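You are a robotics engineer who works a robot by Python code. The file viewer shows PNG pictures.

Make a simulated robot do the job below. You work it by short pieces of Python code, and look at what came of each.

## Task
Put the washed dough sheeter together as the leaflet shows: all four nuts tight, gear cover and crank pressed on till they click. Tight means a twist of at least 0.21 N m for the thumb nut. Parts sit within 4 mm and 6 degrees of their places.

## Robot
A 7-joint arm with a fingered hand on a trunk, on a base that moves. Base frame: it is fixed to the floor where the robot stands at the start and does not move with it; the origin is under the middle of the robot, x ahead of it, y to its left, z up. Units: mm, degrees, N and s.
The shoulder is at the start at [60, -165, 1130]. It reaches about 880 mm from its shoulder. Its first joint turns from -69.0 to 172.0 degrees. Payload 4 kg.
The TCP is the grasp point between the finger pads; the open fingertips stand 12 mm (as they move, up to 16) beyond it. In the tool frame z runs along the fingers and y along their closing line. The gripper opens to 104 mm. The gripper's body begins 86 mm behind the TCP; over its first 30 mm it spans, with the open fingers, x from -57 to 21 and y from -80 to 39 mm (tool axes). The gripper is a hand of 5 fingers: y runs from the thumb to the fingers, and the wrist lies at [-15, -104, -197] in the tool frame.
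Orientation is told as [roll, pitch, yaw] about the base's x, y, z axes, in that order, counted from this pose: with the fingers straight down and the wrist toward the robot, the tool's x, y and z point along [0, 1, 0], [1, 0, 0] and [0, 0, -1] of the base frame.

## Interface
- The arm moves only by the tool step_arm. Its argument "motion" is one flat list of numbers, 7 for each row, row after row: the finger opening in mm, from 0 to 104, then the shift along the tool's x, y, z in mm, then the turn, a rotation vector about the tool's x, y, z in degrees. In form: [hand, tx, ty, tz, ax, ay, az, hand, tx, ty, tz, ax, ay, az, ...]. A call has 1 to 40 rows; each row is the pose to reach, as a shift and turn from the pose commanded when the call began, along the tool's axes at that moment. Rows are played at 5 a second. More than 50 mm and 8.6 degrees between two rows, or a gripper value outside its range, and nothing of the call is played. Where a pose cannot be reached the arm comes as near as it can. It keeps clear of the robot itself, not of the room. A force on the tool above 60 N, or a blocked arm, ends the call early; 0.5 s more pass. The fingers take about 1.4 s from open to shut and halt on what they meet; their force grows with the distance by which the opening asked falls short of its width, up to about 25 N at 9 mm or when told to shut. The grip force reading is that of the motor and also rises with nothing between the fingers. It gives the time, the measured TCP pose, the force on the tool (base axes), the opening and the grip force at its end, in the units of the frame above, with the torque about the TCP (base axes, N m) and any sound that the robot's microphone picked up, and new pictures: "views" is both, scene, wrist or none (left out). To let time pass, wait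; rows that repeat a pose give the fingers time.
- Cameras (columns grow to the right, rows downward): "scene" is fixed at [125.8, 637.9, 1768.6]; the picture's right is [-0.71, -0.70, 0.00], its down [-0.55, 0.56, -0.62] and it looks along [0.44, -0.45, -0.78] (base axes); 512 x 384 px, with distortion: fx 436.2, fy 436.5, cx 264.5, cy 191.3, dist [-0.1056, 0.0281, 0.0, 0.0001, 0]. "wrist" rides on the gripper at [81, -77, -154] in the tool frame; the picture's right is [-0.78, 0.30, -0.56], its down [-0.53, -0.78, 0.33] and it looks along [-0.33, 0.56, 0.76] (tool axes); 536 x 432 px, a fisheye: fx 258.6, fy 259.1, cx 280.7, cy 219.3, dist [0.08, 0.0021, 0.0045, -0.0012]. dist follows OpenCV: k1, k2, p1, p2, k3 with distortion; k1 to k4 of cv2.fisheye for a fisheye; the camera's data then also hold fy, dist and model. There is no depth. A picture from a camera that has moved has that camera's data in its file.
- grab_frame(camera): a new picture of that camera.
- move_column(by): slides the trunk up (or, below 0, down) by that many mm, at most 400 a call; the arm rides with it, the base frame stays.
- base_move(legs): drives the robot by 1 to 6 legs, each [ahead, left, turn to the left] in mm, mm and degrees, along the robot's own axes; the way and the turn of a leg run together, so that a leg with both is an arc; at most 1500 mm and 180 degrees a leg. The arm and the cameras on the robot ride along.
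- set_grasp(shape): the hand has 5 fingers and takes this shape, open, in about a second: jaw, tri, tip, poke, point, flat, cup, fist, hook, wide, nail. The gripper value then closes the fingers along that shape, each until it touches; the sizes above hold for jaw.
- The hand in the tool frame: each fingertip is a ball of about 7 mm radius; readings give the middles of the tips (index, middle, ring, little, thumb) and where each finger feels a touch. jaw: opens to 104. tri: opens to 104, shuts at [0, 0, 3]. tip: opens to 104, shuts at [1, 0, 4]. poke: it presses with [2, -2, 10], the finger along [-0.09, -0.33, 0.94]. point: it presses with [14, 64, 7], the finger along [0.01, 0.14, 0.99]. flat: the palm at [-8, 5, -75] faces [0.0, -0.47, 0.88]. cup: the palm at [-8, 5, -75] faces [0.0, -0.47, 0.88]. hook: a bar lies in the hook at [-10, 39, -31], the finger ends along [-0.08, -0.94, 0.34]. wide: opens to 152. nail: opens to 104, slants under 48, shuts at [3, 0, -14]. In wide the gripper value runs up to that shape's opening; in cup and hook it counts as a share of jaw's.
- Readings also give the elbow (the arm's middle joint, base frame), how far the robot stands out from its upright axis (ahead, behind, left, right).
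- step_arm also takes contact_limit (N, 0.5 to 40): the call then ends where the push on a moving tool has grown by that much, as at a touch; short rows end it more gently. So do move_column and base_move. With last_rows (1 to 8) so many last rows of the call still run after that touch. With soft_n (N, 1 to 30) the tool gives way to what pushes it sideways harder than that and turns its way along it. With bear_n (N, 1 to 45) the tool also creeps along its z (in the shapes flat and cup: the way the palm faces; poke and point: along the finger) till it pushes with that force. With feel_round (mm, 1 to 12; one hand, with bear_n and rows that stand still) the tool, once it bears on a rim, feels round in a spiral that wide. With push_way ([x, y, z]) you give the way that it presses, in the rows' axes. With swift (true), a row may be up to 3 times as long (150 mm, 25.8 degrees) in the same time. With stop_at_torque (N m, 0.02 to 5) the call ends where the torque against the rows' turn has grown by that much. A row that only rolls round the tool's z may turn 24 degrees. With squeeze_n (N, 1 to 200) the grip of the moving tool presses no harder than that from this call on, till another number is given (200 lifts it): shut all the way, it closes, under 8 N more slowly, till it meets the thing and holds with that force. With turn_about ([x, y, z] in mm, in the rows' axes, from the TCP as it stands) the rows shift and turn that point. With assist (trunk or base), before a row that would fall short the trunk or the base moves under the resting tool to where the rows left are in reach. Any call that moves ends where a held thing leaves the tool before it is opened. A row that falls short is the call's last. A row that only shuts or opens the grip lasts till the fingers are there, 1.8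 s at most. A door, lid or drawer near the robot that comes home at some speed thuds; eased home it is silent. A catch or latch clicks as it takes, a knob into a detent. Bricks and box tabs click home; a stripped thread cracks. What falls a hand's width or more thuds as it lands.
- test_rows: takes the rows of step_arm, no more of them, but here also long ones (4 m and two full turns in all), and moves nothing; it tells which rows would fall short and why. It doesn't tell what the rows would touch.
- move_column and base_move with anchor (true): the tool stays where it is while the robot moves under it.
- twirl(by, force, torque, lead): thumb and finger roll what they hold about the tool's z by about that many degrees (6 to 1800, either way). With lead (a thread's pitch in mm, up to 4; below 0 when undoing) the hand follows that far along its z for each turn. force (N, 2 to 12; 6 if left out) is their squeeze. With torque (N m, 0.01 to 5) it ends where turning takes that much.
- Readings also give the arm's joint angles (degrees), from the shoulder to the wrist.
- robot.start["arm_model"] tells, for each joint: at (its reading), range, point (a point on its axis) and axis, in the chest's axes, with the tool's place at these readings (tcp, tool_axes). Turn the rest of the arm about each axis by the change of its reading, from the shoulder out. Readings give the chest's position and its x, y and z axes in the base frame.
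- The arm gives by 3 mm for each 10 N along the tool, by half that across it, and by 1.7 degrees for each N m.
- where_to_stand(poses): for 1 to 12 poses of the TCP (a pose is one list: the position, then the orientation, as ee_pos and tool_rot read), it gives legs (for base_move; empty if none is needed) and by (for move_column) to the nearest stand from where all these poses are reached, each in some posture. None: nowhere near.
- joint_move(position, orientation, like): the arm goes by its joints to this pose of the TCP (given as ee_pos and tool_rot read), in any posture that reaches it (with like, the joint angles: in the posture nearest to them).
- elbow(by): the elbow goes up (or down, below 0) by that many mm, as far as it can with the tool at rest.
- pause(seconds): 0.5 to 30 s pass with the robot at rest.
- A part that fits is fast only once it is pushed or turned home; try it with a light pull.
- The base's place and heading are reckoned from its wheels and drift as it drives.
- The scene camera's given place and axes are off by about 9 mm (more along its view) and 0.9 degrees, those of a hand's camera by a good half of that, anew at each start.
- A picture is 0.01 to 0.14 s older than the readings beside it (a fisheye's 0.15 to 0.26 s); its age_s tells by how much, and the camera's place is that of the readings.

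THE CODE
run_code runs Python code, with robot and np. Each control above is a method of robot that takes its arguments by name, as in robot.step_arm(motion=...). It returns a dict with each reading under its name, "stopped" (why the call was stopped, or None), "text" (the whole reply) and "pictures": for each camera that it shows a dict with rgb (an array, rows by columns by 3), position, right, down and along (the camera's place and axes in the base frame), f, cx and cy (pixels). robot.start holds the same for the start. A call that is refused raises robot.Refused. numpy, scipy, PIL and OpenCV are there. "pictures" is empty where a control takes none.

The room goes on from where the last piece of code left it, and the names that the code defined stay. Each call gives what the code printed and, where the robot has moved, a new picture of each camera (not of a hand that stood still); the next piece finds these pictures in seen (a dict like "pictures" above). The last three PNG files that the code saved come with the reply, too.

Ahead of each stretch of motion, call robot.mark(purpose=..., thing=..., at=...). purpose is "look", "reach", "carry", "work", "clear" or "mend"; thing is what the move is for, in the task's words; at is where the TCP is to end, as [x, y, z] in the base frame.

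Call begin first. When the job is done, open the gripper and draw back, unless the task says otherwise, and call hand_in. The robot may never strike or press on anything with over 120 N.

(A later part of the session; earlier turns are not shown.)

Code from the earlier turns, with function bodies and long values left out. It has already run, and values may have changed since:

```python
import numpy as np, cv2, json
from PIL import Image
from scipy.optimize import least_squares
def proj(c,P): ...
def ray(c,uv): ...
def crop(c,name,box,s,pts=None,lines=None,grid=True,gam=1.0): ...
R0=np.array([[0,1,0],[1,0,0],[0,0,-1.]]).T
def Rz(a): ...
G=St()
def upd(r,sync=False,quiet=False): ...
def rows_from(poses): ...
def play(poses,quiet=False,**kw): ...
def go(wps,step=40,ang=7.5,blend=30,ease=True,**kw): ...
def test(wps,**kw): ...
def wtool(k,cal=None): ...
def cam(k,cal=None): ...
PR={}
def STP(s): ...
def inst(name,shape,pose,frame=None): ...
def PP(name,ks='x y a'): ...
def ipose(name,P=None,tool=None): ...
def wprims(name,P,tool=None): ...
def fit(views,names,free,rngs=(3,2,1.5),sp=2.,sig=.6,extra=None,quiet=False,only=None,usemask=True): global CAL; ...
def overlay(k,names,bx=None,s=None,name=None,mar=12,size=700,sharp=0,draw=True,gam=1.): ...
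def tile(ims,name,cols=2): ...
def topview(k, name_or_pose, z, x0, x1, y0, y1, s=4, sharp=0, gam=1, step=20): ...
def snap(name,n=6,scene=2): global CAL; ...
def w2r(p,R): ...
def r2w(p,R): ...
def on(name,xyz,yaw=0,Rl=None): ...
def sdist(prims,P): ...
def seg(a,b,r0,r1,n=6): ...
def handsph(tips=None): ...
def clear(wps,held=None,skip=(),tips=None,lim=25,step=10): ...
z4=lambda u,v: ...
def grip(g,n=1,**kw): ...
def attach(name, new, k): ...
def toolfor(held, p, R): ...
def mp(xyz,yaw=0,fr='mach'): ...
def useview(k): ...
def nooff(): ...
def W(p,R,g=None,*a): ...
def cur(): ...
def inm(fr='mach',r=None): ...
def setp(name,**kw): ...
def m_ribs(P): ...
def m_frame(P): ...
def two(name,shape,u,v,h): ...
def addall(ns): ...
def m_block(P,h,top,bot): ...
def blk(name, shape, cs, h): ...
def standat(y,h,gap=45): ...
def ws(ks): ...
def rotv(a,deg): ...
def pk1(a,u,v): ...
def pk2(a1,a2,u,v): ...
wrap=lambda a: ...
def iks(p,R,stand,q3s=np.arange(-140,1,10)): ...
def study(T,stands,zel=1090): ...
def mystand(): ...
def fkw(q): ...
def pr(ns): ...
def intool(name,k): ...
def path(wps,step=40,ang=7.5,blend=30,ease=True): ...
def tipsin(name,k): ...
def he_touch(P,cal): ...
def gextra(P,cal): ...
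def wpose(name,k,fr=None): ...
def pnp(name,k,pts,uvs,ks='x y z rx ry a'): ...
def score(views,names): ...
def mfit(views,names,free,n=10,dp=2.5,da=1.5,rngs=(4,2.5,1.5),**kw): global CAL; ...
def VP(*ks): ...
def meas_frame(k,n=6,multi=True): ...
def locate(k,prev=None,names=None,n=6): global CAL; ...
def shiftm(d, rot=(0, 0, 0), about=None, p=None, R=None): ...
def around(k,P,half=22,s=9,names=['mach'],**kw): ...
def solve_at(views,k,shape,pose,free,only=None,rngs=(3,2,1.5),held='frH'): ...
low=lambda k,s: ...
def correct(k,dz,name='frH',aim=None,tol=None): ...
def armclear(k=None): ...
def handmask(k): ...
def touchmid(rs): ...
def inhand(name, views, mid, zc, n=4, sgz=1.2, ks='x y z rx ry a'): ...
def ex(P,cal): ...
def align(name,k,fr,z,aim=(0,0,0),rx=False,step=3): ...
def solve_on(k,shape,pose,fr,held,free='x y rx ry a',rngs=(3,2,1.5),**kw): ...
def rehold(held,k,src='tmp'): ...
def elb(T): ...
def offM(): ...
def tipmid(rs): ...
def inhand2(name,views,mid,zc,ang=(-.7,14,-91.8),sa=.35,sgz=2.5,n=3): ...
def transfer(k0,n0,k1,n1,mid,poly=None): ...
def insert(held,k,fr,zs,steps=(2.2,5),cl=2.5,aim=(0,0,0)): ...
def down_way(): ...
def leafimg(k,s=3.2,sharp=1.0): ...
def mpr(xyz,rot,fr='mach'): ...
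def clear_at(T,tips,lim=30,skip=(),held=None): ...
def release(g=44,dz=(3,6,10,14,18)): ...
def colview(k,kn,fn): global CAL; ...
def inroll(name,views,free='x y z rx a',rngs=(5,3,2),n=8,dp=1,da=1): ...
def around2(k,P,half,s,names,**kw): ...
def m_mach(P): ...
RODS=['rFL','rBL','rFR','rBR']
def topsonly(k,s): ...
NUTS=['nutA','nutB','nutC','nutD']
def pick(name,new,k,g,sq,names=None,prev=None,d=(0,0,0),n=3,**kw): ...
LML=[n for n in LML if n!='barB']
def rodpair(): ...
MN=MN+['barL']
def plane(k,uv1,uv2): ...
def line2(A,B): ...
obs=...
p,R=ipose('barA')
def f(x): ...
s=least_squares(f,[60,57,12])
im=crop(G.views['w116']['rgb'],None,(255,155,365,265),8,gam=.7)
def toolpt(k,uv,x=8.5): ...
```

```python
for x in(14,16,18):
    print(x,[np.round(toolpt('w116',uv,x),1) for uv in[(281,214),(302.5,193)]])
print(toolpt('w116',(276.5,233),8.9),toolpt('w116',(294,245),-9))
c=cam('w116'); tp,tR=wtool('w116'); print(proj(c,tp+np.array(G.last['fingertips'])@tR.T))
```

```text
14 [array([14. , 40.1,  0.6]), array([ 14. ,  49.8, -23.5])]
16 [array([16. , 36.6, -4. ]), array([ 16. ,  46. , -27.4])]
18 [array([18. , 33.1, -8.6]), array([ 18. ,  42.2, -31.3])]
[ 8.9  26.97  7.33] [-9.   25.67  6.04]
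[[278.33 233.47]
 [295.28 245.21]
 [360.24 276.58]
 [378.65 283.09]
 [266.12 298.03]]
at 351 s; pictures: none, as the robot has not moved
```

```python
useview('w116')
g=on('barA',(4,-3.5,8),Rl=Rz(90))
r=go([W(g[0]+[0,0,45],g[1],30),W(g[0]+[0,0,17],g[1],30)],step=5,ease=False,blend=0,contact_limit=2.5)
snap('w117',4); locate('w117','w116',LML,n=6); print(tipsin('barA','w117')[[0,1,4]]); print(r['elbow'],armclear())
im=overlay('w117',['barA','gmat'],(170,150,370,340),4,name='a.png',gam=.7)
```

```text
offset [ 1.68  1.82 -2.82] [-0.44  0.19  0.24]
time_s:353.6 | ee_pos:[678.0, 565.9, 852.7] | tool_rot:[-0.1, -0.3, 67.9] | ft_force:[0.9, 0.6, -1.0] | torque:[-0.01, 0.0, 0.01] | finger_gap:30.3 | grip_force:0.0 | joint angles:[82.5, 9.9, -94.5, 97.1, 73.8, -48.8, 13.0]   {"joints allow a turn about the tool's z of": [140.0, -110.0]}
w117 [ 0.36  1.71 -0.16 -0.08  0.15  0.04] [4.16, 4.16, 4.16, 4.16, 4.15, 4.02]
[[ -6.48  17.8   21.13]
 [ 12.52  18.    20.72]
 [  2.4  -27.1   21.35]]
[558.4, 159.5, 1077.9] {'frL': 40, 'blL': 61, 'woodM': 37, 'yeL': 40, 'rFL': 19, 'rBL': 42, 'barL': 31}
at 354 s; pictures: scene, wrist, a.png
```

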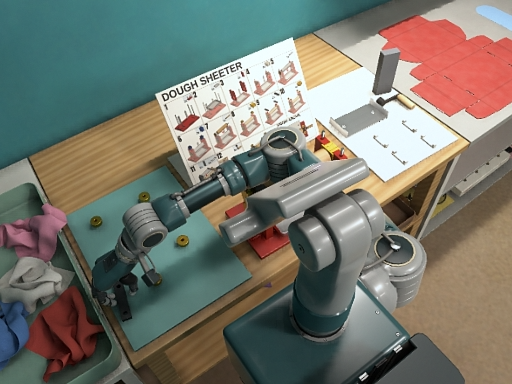

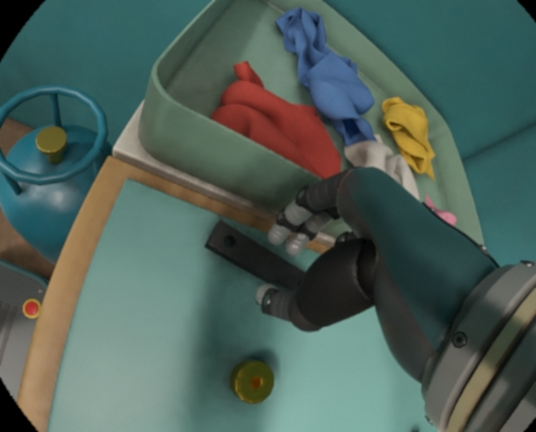

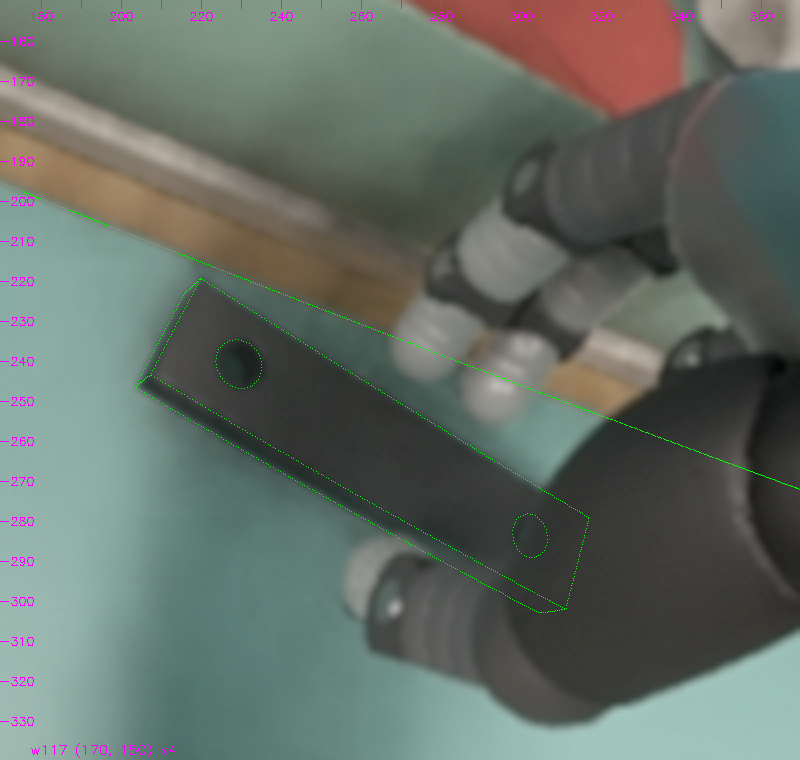

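```python
r=robot.elbow(by=45); upd(r); print(r['elbow'],armclear())
snap('w117',4); locate('w117','w117',LML,n=3)
useview('w117')
g=on('barA',(4,-1.8,8),Rl=Rz(90))
r=go([W(g[0]+[0,0,12],g[1],30),W(*g,30)],step=2.5,ease=False,blend=0,contact_limit=3)
print(r['elbow'],armclear())
snap('w118',4); locate('w118','w117',LML,n=4); print(tipsin('barA','w118')[[0,1,4]])
im=overlay('w118',['barA','gmat'],(170,150,370,340),4,name='a.png',gam=.7)
```

```text
time_s:354.5 | ee_pos:[677.1, 566.5, 853.5] | tool_rot:[-0.1, -0.4, 67.9] | ft_force:[0.2, 0.9, -0.8] | torque:[-0.01, -0.01, 0.01] | finger_gap:30.3 | grip_force:0.1 | joint angles:[90.9, 8.7, -103.0, 97.2, 79.2, -40.8, 15.8]   
[565.4, 162.7, 1124.3] {'rFL': 56, 'rBL': 68, 'barL': 69}
w117 [ 0.99  1.66 -2.18 -0.08  0.11  0.03] [4.15, 4.13, 3.93]
offset [ 0.88  2.36 -4.64] [-0.28  0.11  0.22]
time_s:356.6 | ee_pos:[677.3, 566.8, 840.2] | tool_rot:[-0.1, -0.3, 67.9] | ft_force:[-0.6, -0.1, 0.3] | torque:[-0.02, 0.01, -0.06] | finger_gap:30.4 | grip_force:0.0 | joint angles:[90.1, 8.1, -104.4, 96.1, 78.6, -39.4, 15.7] | STOP: stopped in row 7: the force on the tool changed by as much as was asked; the commanded pose now lies on the row's line, as far along as the tool got {'touch': [None, None, None, None, [4.0, -26.8, 12.2]], "joints allow a turn about the tool's z of": [140.0, -110.0], 'stopped in row 7': "the force on the tool changed by as much as was asked; the commanded pose now lies on the row's line, as far along as the tool got"}
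[562.5, 168.7, 1116.6] {'frL': 69, 'woodM': 67, 'yeL': 69, 'rFL': 49, 'rBL': 63, 'barL': 61}
w118 [ 1.43  1.2  -0.88 -0.1   0.17 -0.06] [4.01, 4.01, 3.98, 3.93]
[[ -4.97  19.61   7.5 ]
 [ 14.03  19.79   7.1 ]
 [  3.89 -25.3    7.73]]
at 357 s; pictures: scene, wrist, a.png
```

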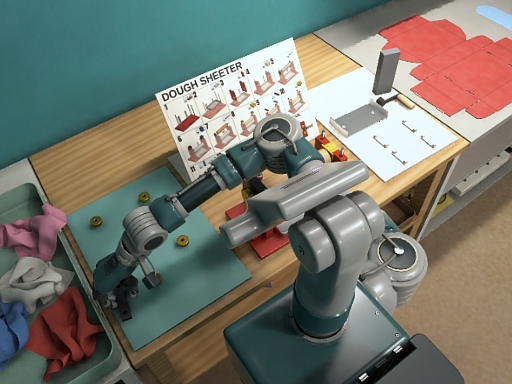

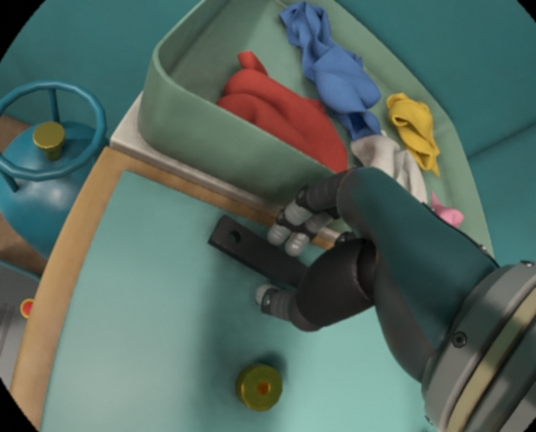

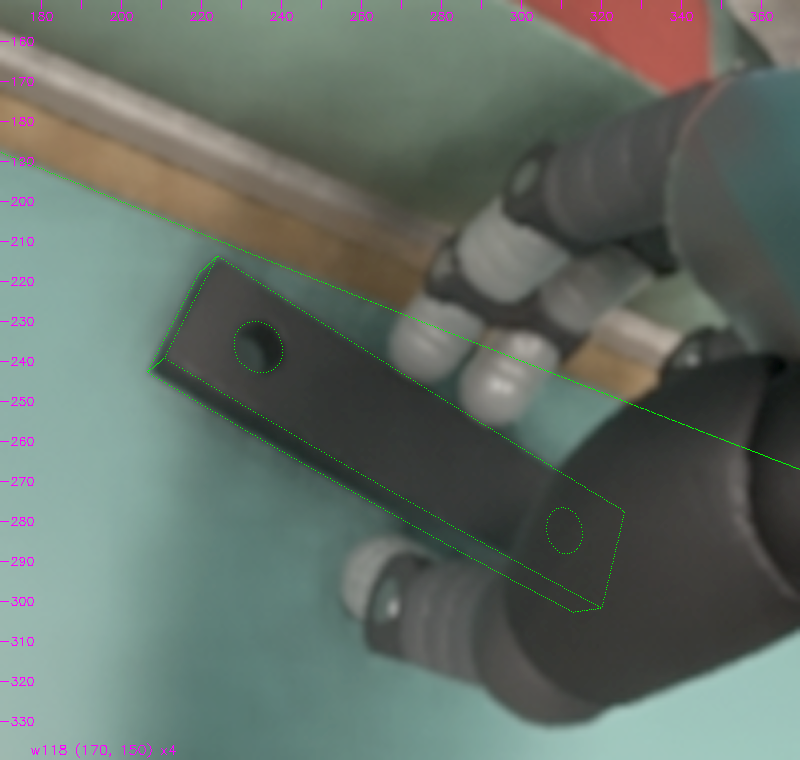

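```python
print(G.last['time_s'],G.last['ee_pos'],G.grip)
r=pick('barA','aH','w119',10,12,prev='w118',bear_n=2)
LML=[n for n in LML if n!='barA']
im=overlay('w119',['aH'],(170,150,370,340),4,name='a.png',gam=.7)
```

```text
356.6 [677.3, 566.8, 840.2] 30.0
time_s:358.7 | ee_pos:[677.0, 566.7, 840.0] | tool_rot:[-0.1, -0.4, 67.9] | ft_force:[0.1, 1.2, 2.9] | torque:[0.01, 0.02, -0.03] | finger_gap:17.2 | grip_force:12.6 | joint angles:[90.0, 8.2, -104.4, 96.2, 78.4, -39.2, 15.7]   {'mean force': [0.17, 0.66, 2.63], 'touch': [[9.1, 11.3, 3.5], [-9.7, 10.1, 3.3], None, None, [0.4, -12.0, 3.4]], "joints allow a turn about the tool's z of": [140.0, -110.0]}
[[8.4, 14.7, 4.0], [-8.9, 14.8, 4.2], [-25.4, -6.0, -64.5], [-37.2, -7.5, -69.0], [-0.1, -17.0, 3.4]]
w119 [ 1.47  2.34 -0.1  -0.12  0.11  0.08] [4.31, 4.31]
barAg.x=675.88(0.26) barAg.y=567.13(0.20) barAg.a=-23.29(0.34)
{'w119': (184, 0.15)}
[[ -4.28  15.69   6.84]
 [ 13.02  16.2    6.65]
 [  4.98 -15.8    7.34]]
[-1.11, 4.51, -10.79, -0.18, 0.05, -91.37]
at 359 s; pictures: scene, wrist, a.png
```

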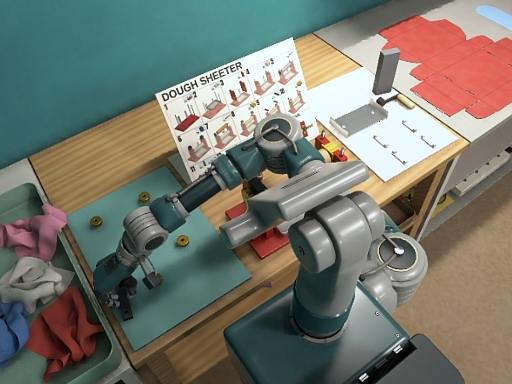

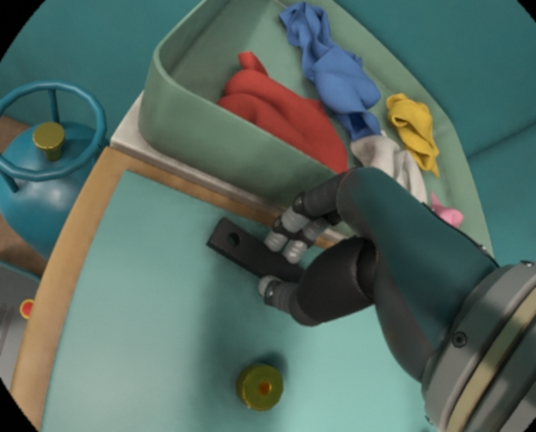

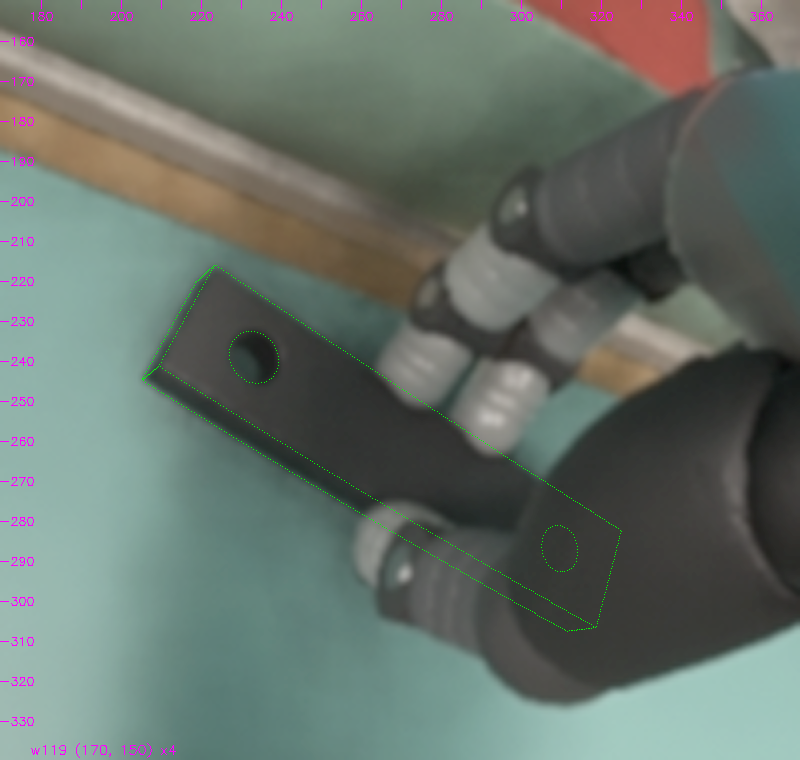

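```python
G.off=(np.array([-1.5,0.,0.]),np.eye(3))
a=toolfor('aH',*mp((0,0,205),0,'pR')); b_=toolfor('aH',*mp((0,0,185),0,'pR'))
m=toolfor('aH',*mp((10,100,203),-5,'pL'))
robot.mark(purpose='carry',thing='second black bar',at=list(map(float,W(*toolfor('aH',*mp((0,0,152),0,'pR')))[0])))
lift=[(G.p+[0,0,8],G.R,10),(G.p+[-1,-3,17],G.R,10),(G.p+[-2,-6,30],G.R,10)]
sp,sR=G.p,G.R; G.p=lift[-1][0]
wps=[(sp+[-6,-20,90],sR,10),W(*m),W(*a),W(*b_)]
clear(wps,held='aH',lim=18); ps=lift+path(wps,step=34); G.p=sp
print(robot.test_rows(motion=rows_from(ps[:40]))['text'][:100],len(ps))
r=play(ps)
snap('w120',6); locate('w120','w105',n=6)
print(wpose('aH','w120','pR'))
rs=[G.views[k]['r'] for k in('w119','w120')]; print(touchmid(rs),tipmid(rs),r['fingertips'])
inhand2('aH',['w120'],tipmid(rs[1:]+rs)-.5,6.8,ang=(-1.2,0,-90.7),sa=1.5,n=6,sgz=1.2)
print(wpose('aH','w120','pR'),tipsin('aH','w120')[[0,1,4]])
tile([overlay('w120',['aH','frR']+RODS,(190,205,330,325),5,sharp=1,gam=.6,draw=d) for d in(True,False)],'a.png')
```

```text
clearance {'rFR/held': (11.6, '68/68'), 'rBR/held': (11.7, '68/68')}
every row is in reach
fingertips at the last pose, as now bent (base frame): [[557.0, 6.0, 1029.0],  24
time_s:364.0 | ee_pos:[563.5, -10.3, 1032.3] | tool_rot:[0.2, 0.3, 80.0] | ft_force:[0.4, 0.3, -0.7] | torque:[-0.02, 0.01, 0.01] | finger_gap:18.1 | grip_force:12.2 | joint angles:[98.2, 80.0, -81.0, 88.9, 127.6, -98.6, -72.4]   {'touch': [[7.2, 10.4, 2.9], [-9.3, 9.4, 4.1], None, None, [0.0, -11.3, 3.1]], "joints allow a turn about the tool's z of": [230.0, -30.0]}
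w120 [-1.52 -0.52  1.4  -0.08  0.19 -0.21] [5.08, 5.07, 5.07, 5.06, 5.03, 4.83]
[  0.27   1.12 188.9   -0.58   0.46  -0.27]
-0.6750000000000003 -1.0999999999999996 [[7.9, 14.9, 3.8], [-8.9, 14.8, 4.2], [-24.9, -4.0, -66.4], [-36.4, -4.9, -71.6], [-0.1, -17.0, 3.4]]
aH.x=-1.76(0.29) aH.y=3.78(0.40) aH.z=-10.75(0.57) aH.rx=-1.30(1.01) aH.ry=0.29(1.14) aH.a=-90.84(0.61)
{'w120': (183, 0.17)}
scores [np.float32(4.83), np.float32(4.82), np.float32(4.82), np.float32(4.81), np.float32(4.81), np.float32(4.78)]
[  1.01   0.48 188.93  -1.69   0.7    0.26] [[ -4.4   16.44   7.3 ]
 [ 12.4   16.59   6.99]
 [  4.06 -15.34   7.03]]
at 364 s; pictures: scene, wrist, a.png
```

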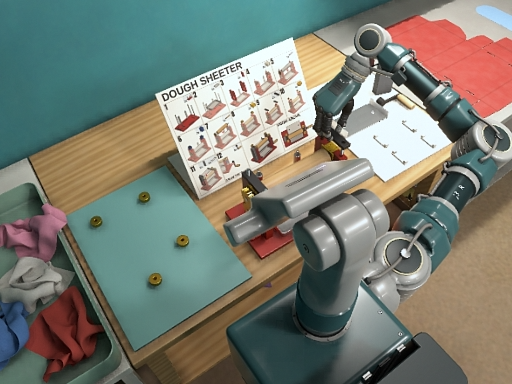

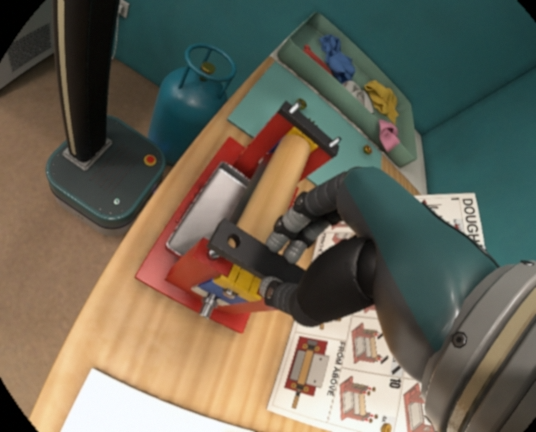

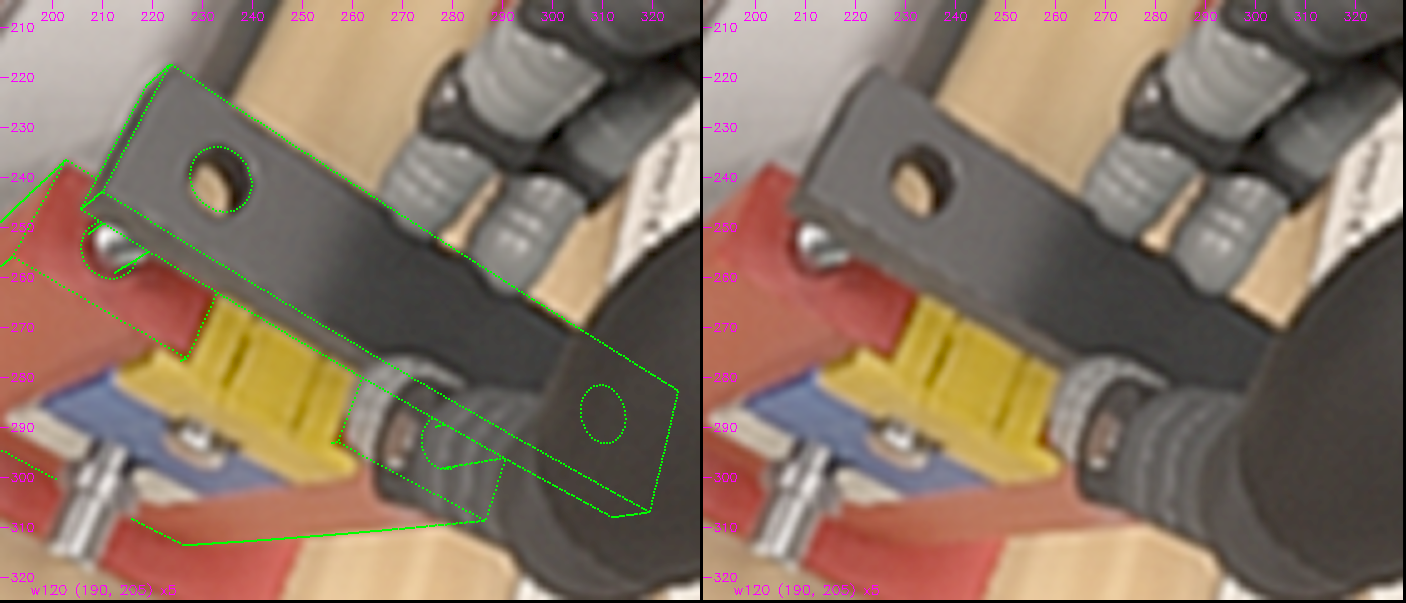

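```python
r=align('aH','w120','pR',179,step=4)
snap('w121',6); locate('w121','w120',n=3); print(wpose('aH','w121','pR'))
tile([overlay('w121',['aH','frR']+RODS,(195,208,275,288),9,sharp=1,gam=.6,draw=d) for d in(True,False)],'a.png')
```

```text
offset [-0.91  1.12  3.85] [-0.48  0.56 -0.27]
time_s:365.0 | ee_pos:[561.3, -11.2, 1023.4] | tool_rot:[-0.4, -1.4, 80.0] | ft_force:[0.7, -0.9, -0.7] | torque:[-0.03, 0.02, 0.02] | finger_gap:18.1 | grip_force:11.9 | joint angles:[96.7, 81.1, -81.2, 89.1, 128.9, -96.8, -74.6]   {'touch': [[7.8, 9.5, 4.4], [-9.4, 10.1, 3.3], None, None, [0.8, -12.0, 2.6]], "joints allow a turn about the tool's z of": [160.0, -100.0]}
w121 [-1.23 -0.17  1.04 -0.27  0.1  -0.17] [5.01, 5.0, 5.0]
[  0.82   0.14 178.99  -0.13  -0.08   0.3 ]
at 365 s; pictures: scene, wrist, a.png
```

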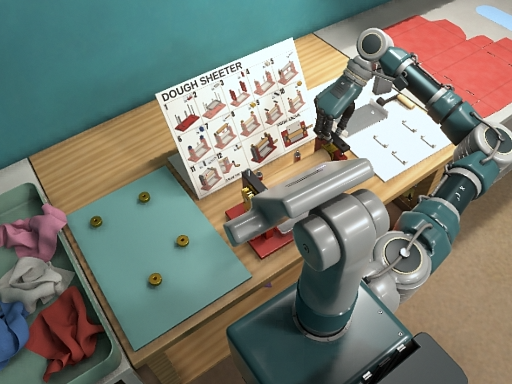

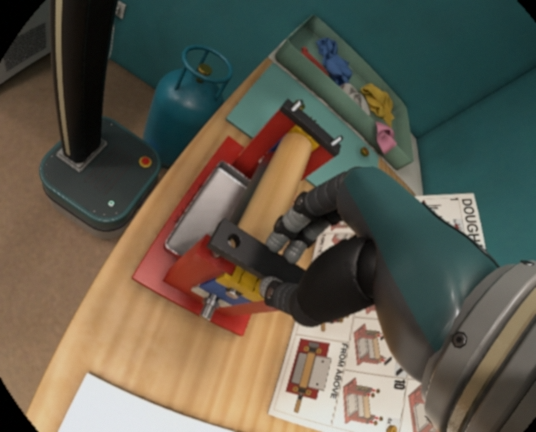

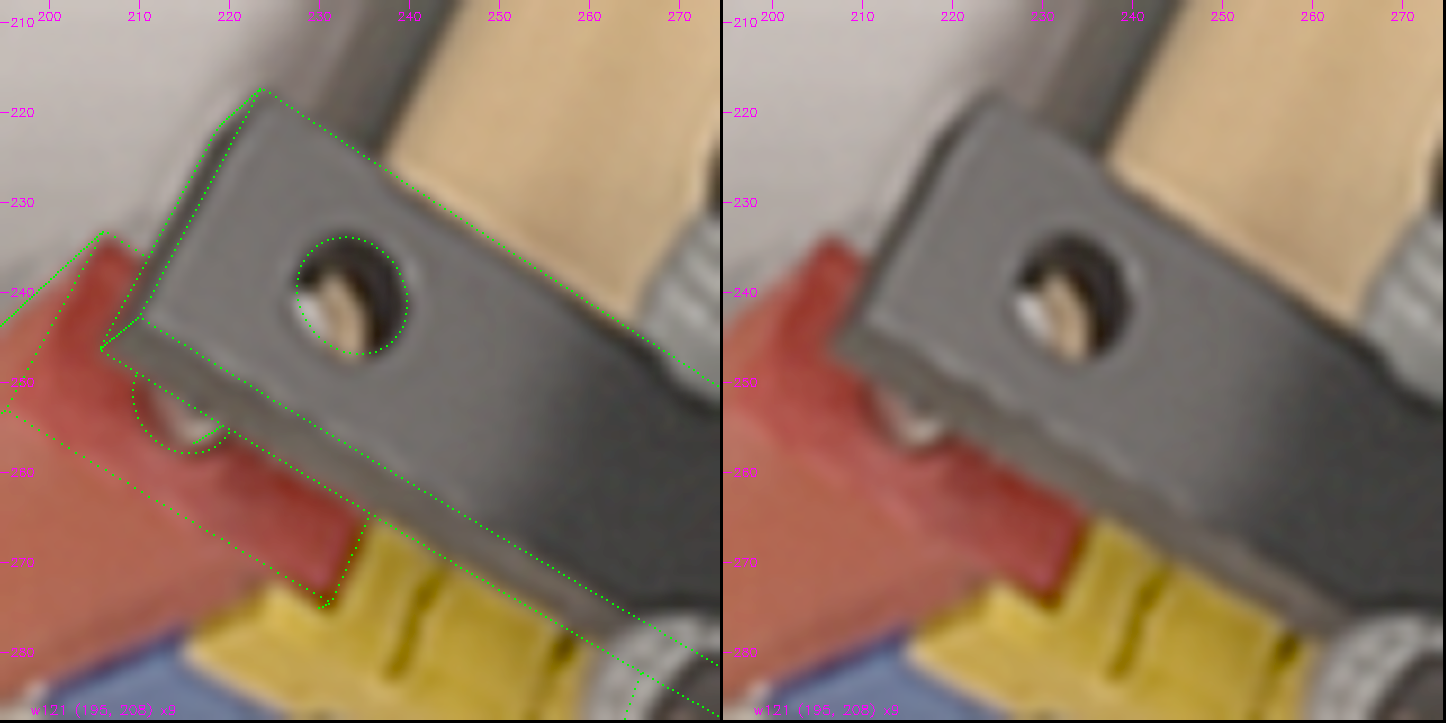

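```python
r=insert('aH','w121','pR',(178,170,153.5),cl=2.5,aim=(0,0,0),steps=(1.6,4))
snap('w122',4); locate('w122','w121',n=3); print(wpose('aH','w122','pR'))
tile([overlay('w122',['aH','frR']+RODS,(200,200,320,310),6,sharp=1,gam=.6,draw=d) for d in(True,False)],'a.png')
```

```text
offset [-0.09  1.14  3.84] [-0.62  0.5   0.03]
time_s:367.8 | ee_pos:[562.5, -11.6, 996.1] | tool_rot:[-0.4, -1.6, 79.5] | ft_force:[0.4, 0.2, -0.2] | torque:[-0.02, 0.04, 0.01] | finger_gap:18.1 | grip_force:11.7 | joint angles:[93.7, 82.3, -82.2, 90.3, 128.4, -93.5, -76.6]   {'touch': [[8.4, 10.3, 3.1], [-8.8, 11.0, 3.5], None, None, [-1.6, -12.5, 2.8]], "joints allow a turn about the tool's z of": [160.0, -100.0]}
[  6.6    1.58 162.15  -0.4   -1.6   90.84]
w122 [-2.46 -0.27  0.81 -0.2   0.04 -0.12] [5.07, 5.06, 4.27]
[  0.25  -0.26 151.44   0.11  -0.1   -0.15]
at 368 s; pictures: scene, wrist, a.png
```

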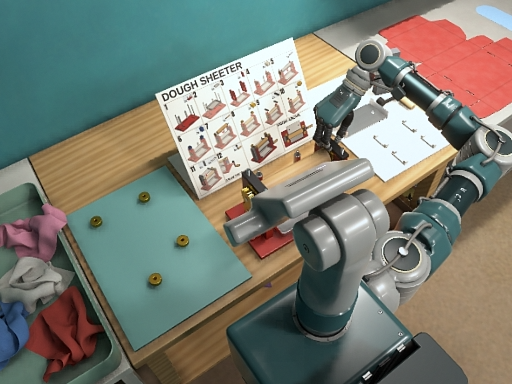

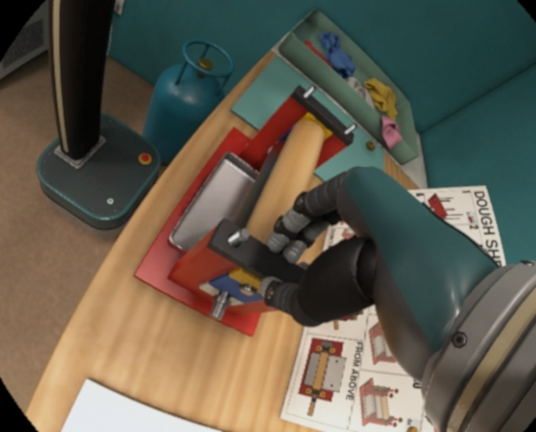

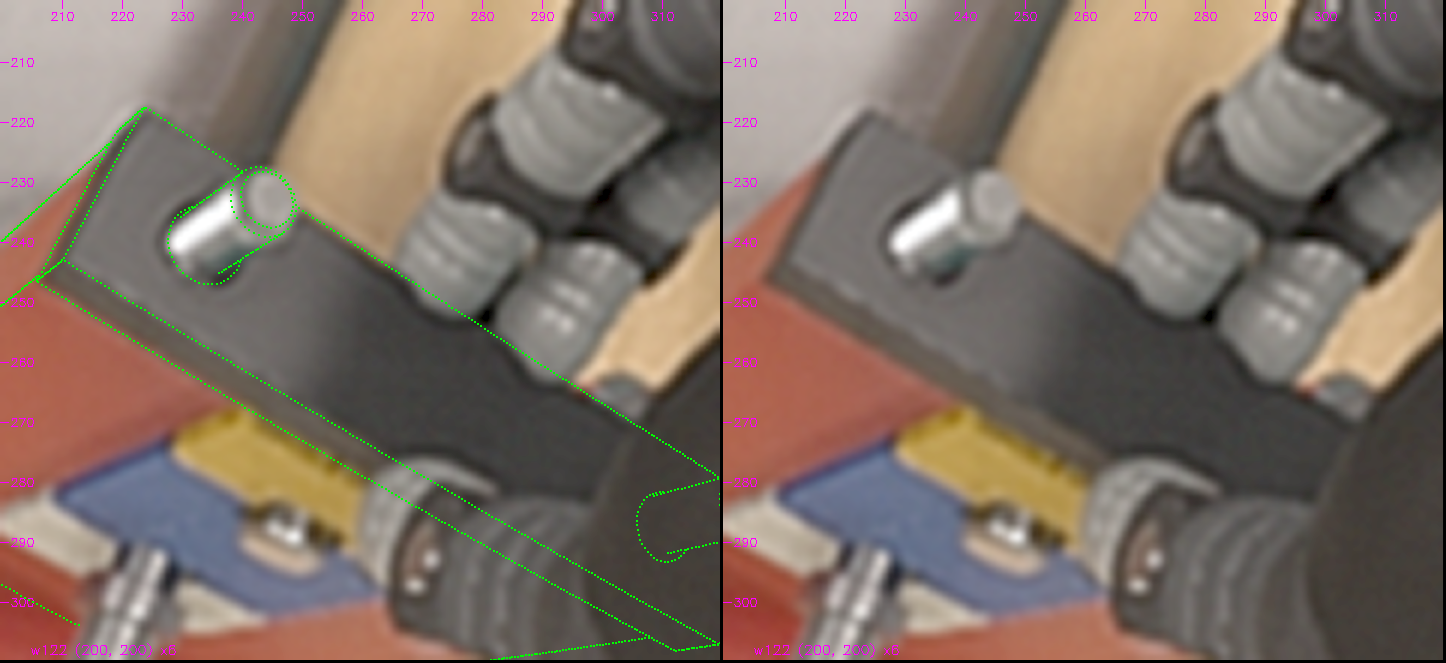

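```python
robot.mark(purpose='clear',thing='second black bar',at=list(map(float,G.p+[0,0,50])))
r=release(36,(0,0,4,10,18,26))
G.scene=[n for n in G.scene if n!='aH']; inst('barR','bar',[0,0,151.6,0,0,0],'pR'); G.scene.append('barR')
snap('w123',4); locate('w123','w122',n=2); fit(['w123'],['barR'],PP('barR','x y a'))
tile([overlay('w123',['barR','frR']+RODS,(185,215,325,325),5,sharp=1,gam=.6,draw=d) for d in(True,False)],'a.png')
MN=MN+['barR']
def armclear2(T,el):
    wr=T[0]+T[1]@[-15,-104,-197]; s=np.array(seg(wr,el,50,38,4)[:1]+seg(wr+(el-wr)*.2,el-(el-wr)*.15,40,45,8)+[(*el,62)])
    return min((round(float((sdist(wprims(n,PR),s[:,:3])-s[:,3]).min())),n) for n in RODS+['barL','barR','leaf','woodM'])
st=list(mystand()); 
for dz in(0,70):
    st2=(st[0],st[1],st[2],st[3]+dz); print('trunk',dz)
    for n in NUTS:
        for yaw in(-10,20,50,79):
            T=(ipose(n)[0]+[0,0,14],Rz(yaw)@R0)
            c=[x for x in iks(*T,st2,np.array([-110,-100,-90])) if x[0][5]<0 and x[0][4]>-20]
            print('  ',n,yaw,[(int(x[0][2]),round(x[1]),round(x[2][2]),armclear2(T,x[2])[0]) for x in c])
```

```text
time_s:370.5 | ee_pos:[561.5, -11.4, 1022.9] | tool_rot:[-0.4, -1.6, 79.5] | ft_force:[0.4, -0.4, 0.2] | torque:[0.02, 0.01, 0.01] | finger_gap:35.8 | grip_force:0.0 | joint angles:[95.7, 81.3, -80.0, 89.3, 128.7, -96.7, -74.0]   {"joints allow a turn about the tool's z of": [160.0, -100.0]}
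w123 [-1.43  0.22 -0.75 -0.23 -0.   -0.19] [5.11, 5.1]
barR.x=-0.05(0.39) barR.y=-0.26(0.13) barR.a=0.37(0.26)
{'w123': (175, 0.19)}
trunk 0
   nutA -10 [(-110, 29, 1141, 38), (-100, 29, 1092, 15), (-90, 26, 1045, -6)]
   nutA 20 [(-110, 28, 1137, 23), (-100, 28, 1096, 10), (-90, 28, 1055, -6)]
   nutA 50 [(-110, 35, 1137, 22), (-100, 35, 1100, 14), (-90, 35, 1064, 4)]
   nutA 79 [(-110, 37, 1138, 16), (-100, 46, 1103, 8), (-90, 46, 1069, -2)]
   nutB -10 [(-110, 26, 1152, 80), (-100, 22, 1086, 22), (-90, 14, 1023, -26)]
   nutB 20 [(-110, 29, 1146, 59), (-100, 29, 1088, 20), (-90, 29, 1032, -13)]
   nutB 50 [(-110, 33, 1143, 47), (-100, 33, 1094, 18), (-90, 33, 1045, -9)]
   nutB 79 [(-110, 37, 1143, 49), (-100, 42, 1099, 24), (-90, 42, 1055, -2)]
   nutC -10 [(-110, 10, 1114, 64), (-100, 11, 1092, 43), (-90, 11, 1070, 26)]
   nutC 20 [(-110, 17, 1117, 50), (-100, 18, 1094, 27), (-90, 18, 1071, 4)]
   nutC 50 [(-110, 15, 1105, 43), (-100, 16, 1090, 27), (-90, 16, 1075, 13)]
   nutC 79 []
   nutD -10 [(-110, 34, 1133, 49), (-100, 36, 1101, 28), (-90, 36, 1069, 7)]
   nutD 20 [(-110, 37, 1131, 40), (-100, 41, 1102, 23), (-90, 41, 1072, 6)]
   nutD 50 [(-110, 37, 1123, 19), (-100, 39, 1099, 19), (-90, 39, 1075, 16)]
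   nutD 79 [(-110, 21, 1103, -24), (-100, 28, 1090, -24), (-90, 28, 1078, -24)]
trunk 70
   nutA -10 [(-110, 33, 1146, 41), (-100, 33, 1102, 20), (-90, 29, 1059, 3)]
   nutA 20 [(-110, 33, 1151, 27), (-100, 33, 1112, 16), (-90, 33, 1074, 2)]
   nutA 50 [(-110, 37, 1158, 26), (-100, 39, 1123, 19), (-90, 39, 1089, 9)]
   nutA 79 [(-110, 37, 1161, 21), (-100, 47, 1129, 14), (-90, 51, 1097, 6)]
   nutB -10 [(-110, 27, 1138, 69), (-100, 23, 1080, 19), (-90, 17, 1026, -10)]
   nutB 20 [(-110, 34, 1140, 55), (-100, 34, 1088, 22), (-90, 34, 1039, 1)]
   nutB 50 [(-110, 37, 1148, 49), (-100, 37, 1103, 24), (-90, 37, 1059, 1)]
   nutB 79 [(-110, 37, 1155, 56), (-100, 43, 1114, 31), (-90, 44, 1074, 7)]
   nutC -10 [(-110, 7, 1134, 90), (-100, 8, 1117, 74), (-90, 9, 1100, 60)]
   nutC 20 [(-110, 14, 1138, 75), (-100, 15, 1120, 55), (-90, 16, 1100, 37)]
   nutC 50 [(-110, 10, 1127, 74), (-100, 11, 1118, 65), (-90, 11, 1108, 57)]
   nutC 79 []
   nutD -10 [(-110, 32, 1154, 63), (-100, 34, 1125, 45), (-90, 34, 1096, 27)]
   nutD 20 [(-110, 37, 1155, 53), (-100, 39, 1128, 38), (-90, 39, 1101, 22)]
   nutD 50 [(-110, 35, 1149, 19), (-100, 36, 1128, 19), (-90, 37, 1107, 19)]
   nutD 79 [(-110, 16, 1123, -24), (-100, 16, 1118, -24), (-90, 16, 1112, -24)]
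at 370 s; pictures: scene, wrist, a.png
```

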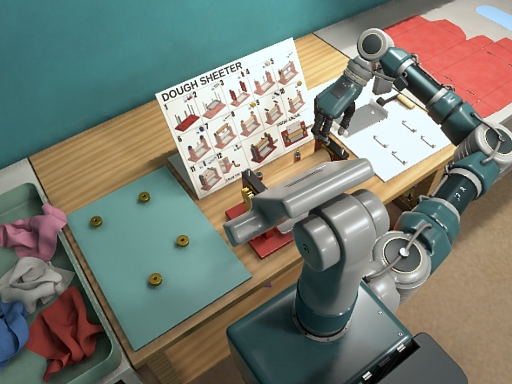

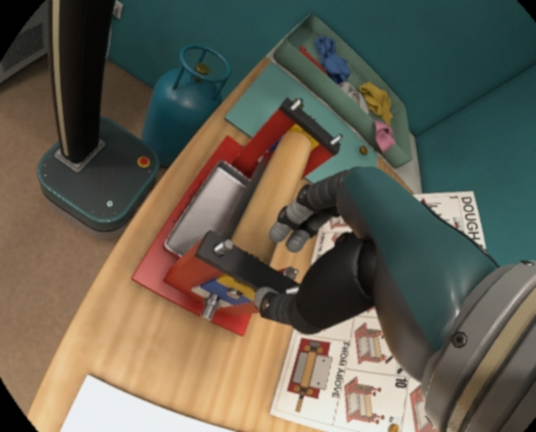

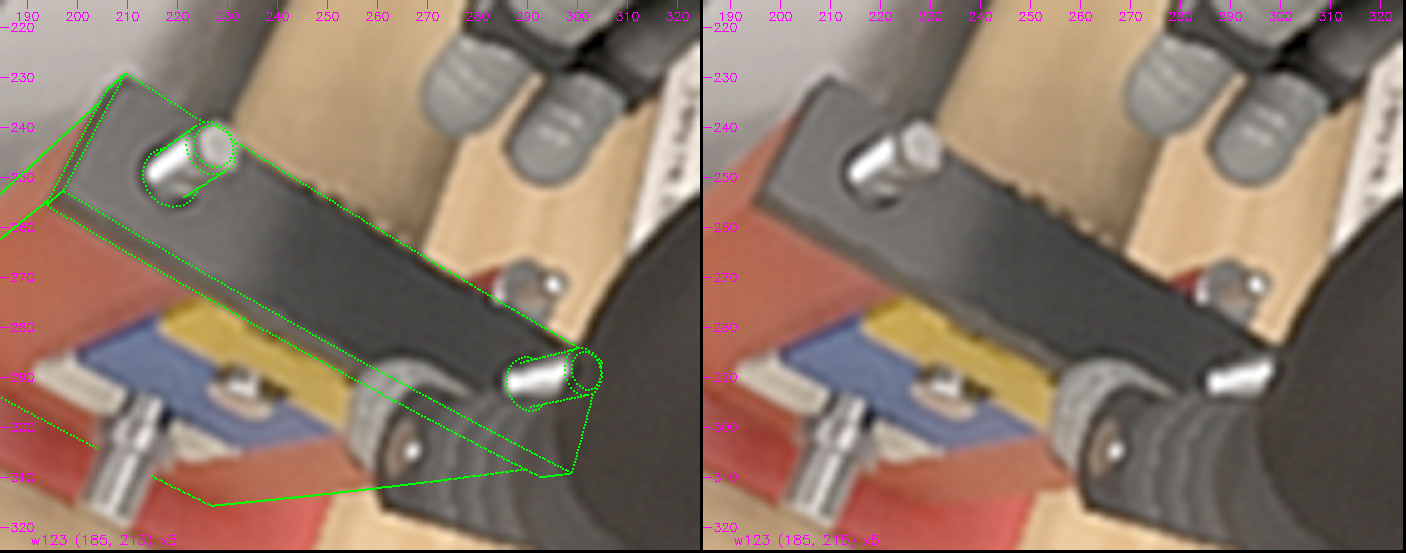

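```python
nooff()
def nutpose(n,yaw,z=14,d=(0,0)):
    R=Rz(yaw)@R0; return ipose(n)[0]+[0,0,z]+R@[d[0],d[1],0],R
g=nutpose('nutA',5); pre=(g[0]+[0,0,65],g[1])
wps=[(G.p+[0,0,24],G.R,36),W(np.array([640,250,1048.]),Rz(30)@R0,36),W(g[0]+[-8,-15,130],g[1],36),W(*pre,36)]
test(wps+[W(*g,36)]); clear(wps+[W(*g,36)],lim=25)
robot.mark(purpose='reach',thing='first thumb nut',at=list(map(float,W(*g)[0])))
r=go(wps,step=40); print(r['elbow'],armclear())
r=robot.set_grasp(shape='tip'); upd(r); G.grip=104; print(r['fingertips'])
snap('w124',6); locate('w124',None,LML+['barL'],n=8)
fit(['w124'],['nutA'],PP('nutA','x y'),rngs=(2,1.5))
im=overlay('w124',['gmat']+NUTS,(60,60,480,420),2.4,name='a.png')
```

```text
every row is in reach
fingertips at the last pose, as now bent (base frame): [[722.0, 383.0, 839.0], [724.0, 366.0, 839.0], [694.0, 348.0, 899.0], [694.0, 337.0, 905.0], [673.0, 371.0, 840.0]]
clearance {'gmat/fing': (3.0, '58/58'), 'gmat/thumb': (4.1, '58/58'), 'nutA/fing': (3.8, '58/58'), 'nutA/thumb': (3.6, '58/58')}
time_s:373.8 | ee_pos:[698.4, 373.5, 907.9] | tool_rot:[-0.5, 0.1, 5.0] | ft_force:[0.3, 0.2, 0.5] | torque:[-0.02, 0.0, -0.03] | finger_gap:35.8 | grip_force:0.0 | joint angles:[96.2, 30.4, -99.5, 118.9, 54.6, -73.7, 80.5]   {"joints allow a turn about the tool's z of": [110.0, -220.0]}
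[503.7, 51.2, 1151.7] {}
time_s:374.7 | ee_pos:[698.4, 373.3, 908.3] | tool_rot:[-0.5, 0.1, 5.1] | ft_force:[-0.1, 0.2, 0.6] | torque:[-0.03, 0.02, 0.01] | finger_gap:102.6 | grip_force:0.0 | joint angles:[96.2, 30.5, -99.5, 118.9, 54.6, -73.6, 80.5]   
[[1.4, 58.0, 2.6], [-8.3, -5.5, -42.9], [-25.2, -7.2, -56.2], [-35.6, -7.7, -61.4], [0.0, -59.1, 2.0]]
w124 [-0.48 -1.42 -0.18  0.05  0.26 -0.  ] [5.25, 5.25, 5.25, 5.25, 5.25, 5.25, 5.25, 5.22]
nutA.x=699.99(0.24) nutA.y=370.84(0.23)
{'w124': (92, 0.25)}
at 375 s; pictures: scene, wrist, a.png
```

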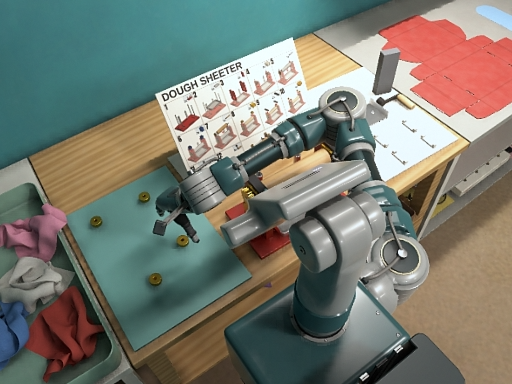

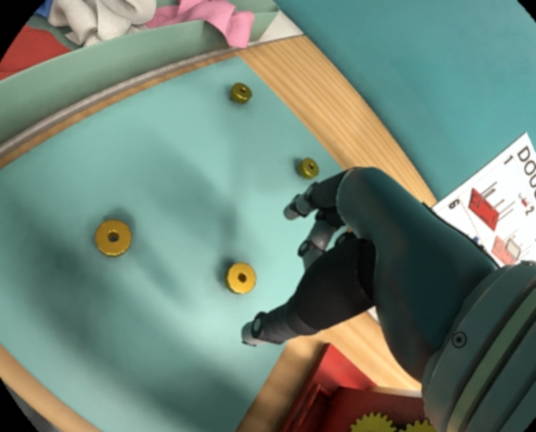

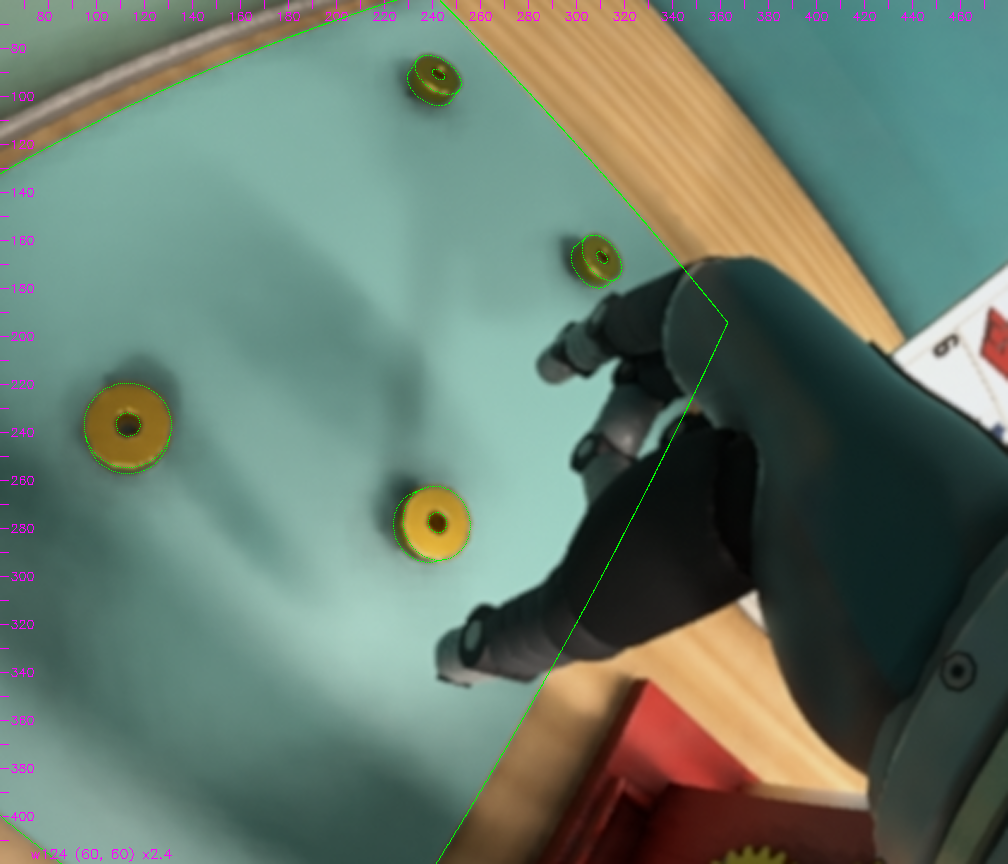

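```python
useview('w124')
g=nutpose('nutA',5,14,(-.7,0))
r=go([W(g[0]+[0,0,30],g[1],42),W(*g,42)],step=9,contact_limit=4)
print(r['elbow'],armclear(),r['fingertips'])
snap('w125',4); locate('w125','w124',LML+['barL'],n=4); tp,tR=wtool('w125'); print((tp+np.array(r['fingertips'])[[0,4]]@tR.T-ipose('nutA')[0])@tR@R0.T)
im=overlay('w125',['nutA'],(220,200,340,330),6,name='a.png',gam=.7)
```

```text
offset [-0.52 -0.86  0.38] [-0.49  0.3   0.23]
time_s:377.7 | ee_pos:[700.5, 373.9, 841.6] | tool_rot:[-0.2, -0.1, 4.6] | ft_force:[-0.6, -0.1, -0.2] | torque:[-0.03, 0.02, 0.02] | finger_gap:42.4 | grip_force:0.1 | joint angles:[89.0, 29.7, -104.0, 117.0, 44.4, -70.4, 84.4]   {"joints allow a turn about the tool's z of": [110.0, -50.0]}
[509.7, 51.1, 1109.9] {'frR': 70, 'frL': 40, 'blL': 65, 'woodM': 44, 'yeL': 43, 'rFL': 18, 'rBL': 54, 'rFR': 51, 'barL': 31, 'barR': 61} [[-0.3, 27.6, 3.9], [-9.3, -3.7, -46.9], [-25.2, -7.2, -56.2], [-35.6, -7.7, -61.4], [-0.1, -29.4, 2.4]]
w125 [-2.13 -2.29  1.62  0.06  0.22 -0.05] [5.1, 5.1, 5.07, 2.8]
[[ 27.86  -1.66  10.82]
 [-29.14  -1.46  12.32]]
at 378 s; pictures: scene, wrist, a.png
```

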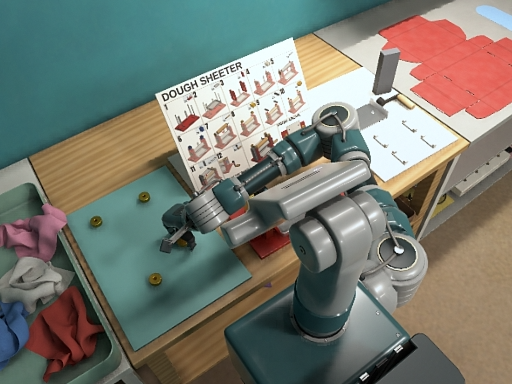

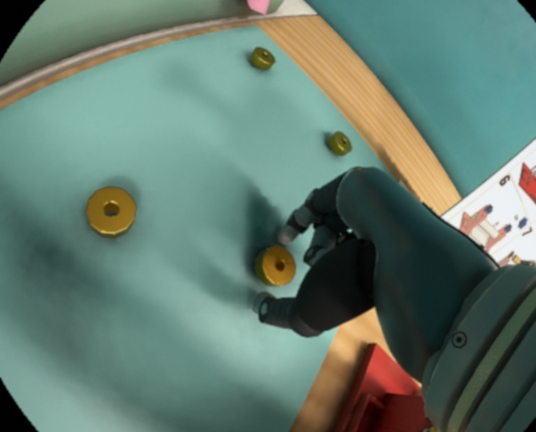

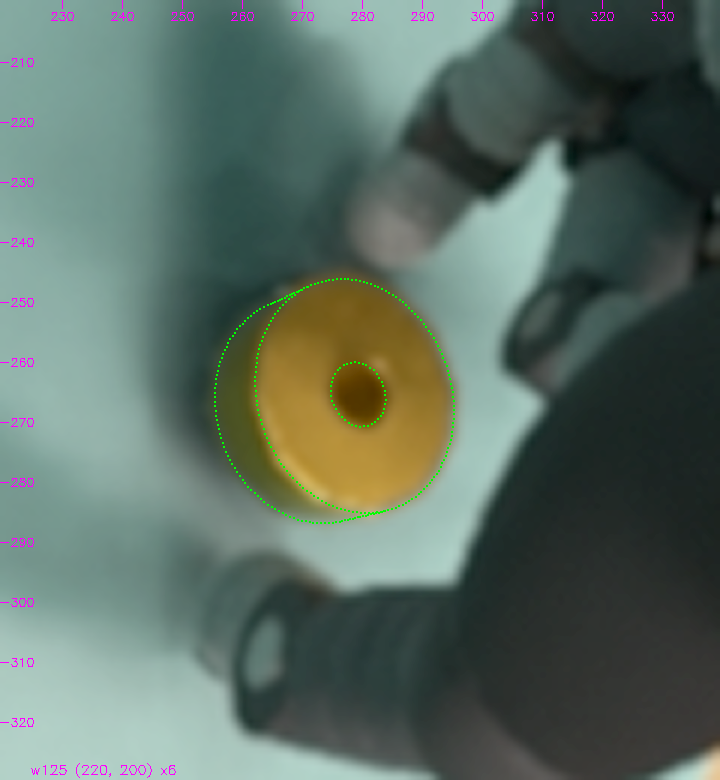

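```python
def picknut(n,k,prev,dt,sq=8):
    d=G.R@np.array(dt,float); q=(G.p+d,G.R.copy(),17)
    r=play([(q[0],q[1],G.grip),q,q,q],squeeze_n=sq)
    if r['grip_force']<.75*sq: r=grip(17,3)
    print(r['fingertips'])
    snap(k,4); locate(k,prev,[x for x in LML if x!=n],n=2)
    inst(n+'g','nut',[PR[n+'.'+a] for a in'x y z rx ry a'.split()],'tab'); G.views[k]['inst']=[x if x!=n else n+'g' for x in G.scene]
    fit([k],[n+'g'],PP(n+'g','x y'),rngs=(4,3,2))
    attach(n+'g','nH',k); setp('nH',a=0,rx=0,ry=0); G.scene=[x for x in G.scene if x!=n]; G.views[k]['inst']=list(G.scene)
    print([round(PR[a],2) for a in PP('nH','x y z')]); LML.remove(n)
    return r
r=picknut('nutA','w126','w125',(1.5,.6,.8))
im=overlay('w126',['nH'],(220,200,340,330),6,name='a.png',gam=.7)
```

```text
time_s:379.4 | ee_pos:[700.4, 373.9, 842.5] | tool_rot:[-0.2, -0.2, 4.6] | ft_force:[0.0, -0.4, 0.3] | torque:[-0.01, 0.02, -0.02] | finger_gap:25.9 | grip_force:8.1 | joint angles:[88.9, 29.5, -104.0, 116.9, 44.2, -70.5, 84.5]   {'mean force': [-0.1, 0.18, -0.13], 'touch': [[0.9, 12.2, 3.6], None, None, None, [-0.3, -15.2, 3.1]], "joints allow a turn about the tool's z of": [110.0, -50.0]}
[[-0.3, 18.1, 2.4], [-8.9, -1.9, -55.3], [-25.2, -6.9, -62.5], [-35.9, -8.3, -68.4], [0.4, -19.7, 2.5]]
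w126 [-0.72 -0.29 -0.68  0.1   0.22 -0.01] [5.06, 5.06]
nutAg.x=699.94(0.22) nutAg.y=370.42(0.19)
{'w126': (94, 0.3)}
[-1.31, -0.78, -12.09]
at 379 s; pictures: scene, wrist, a.png
```

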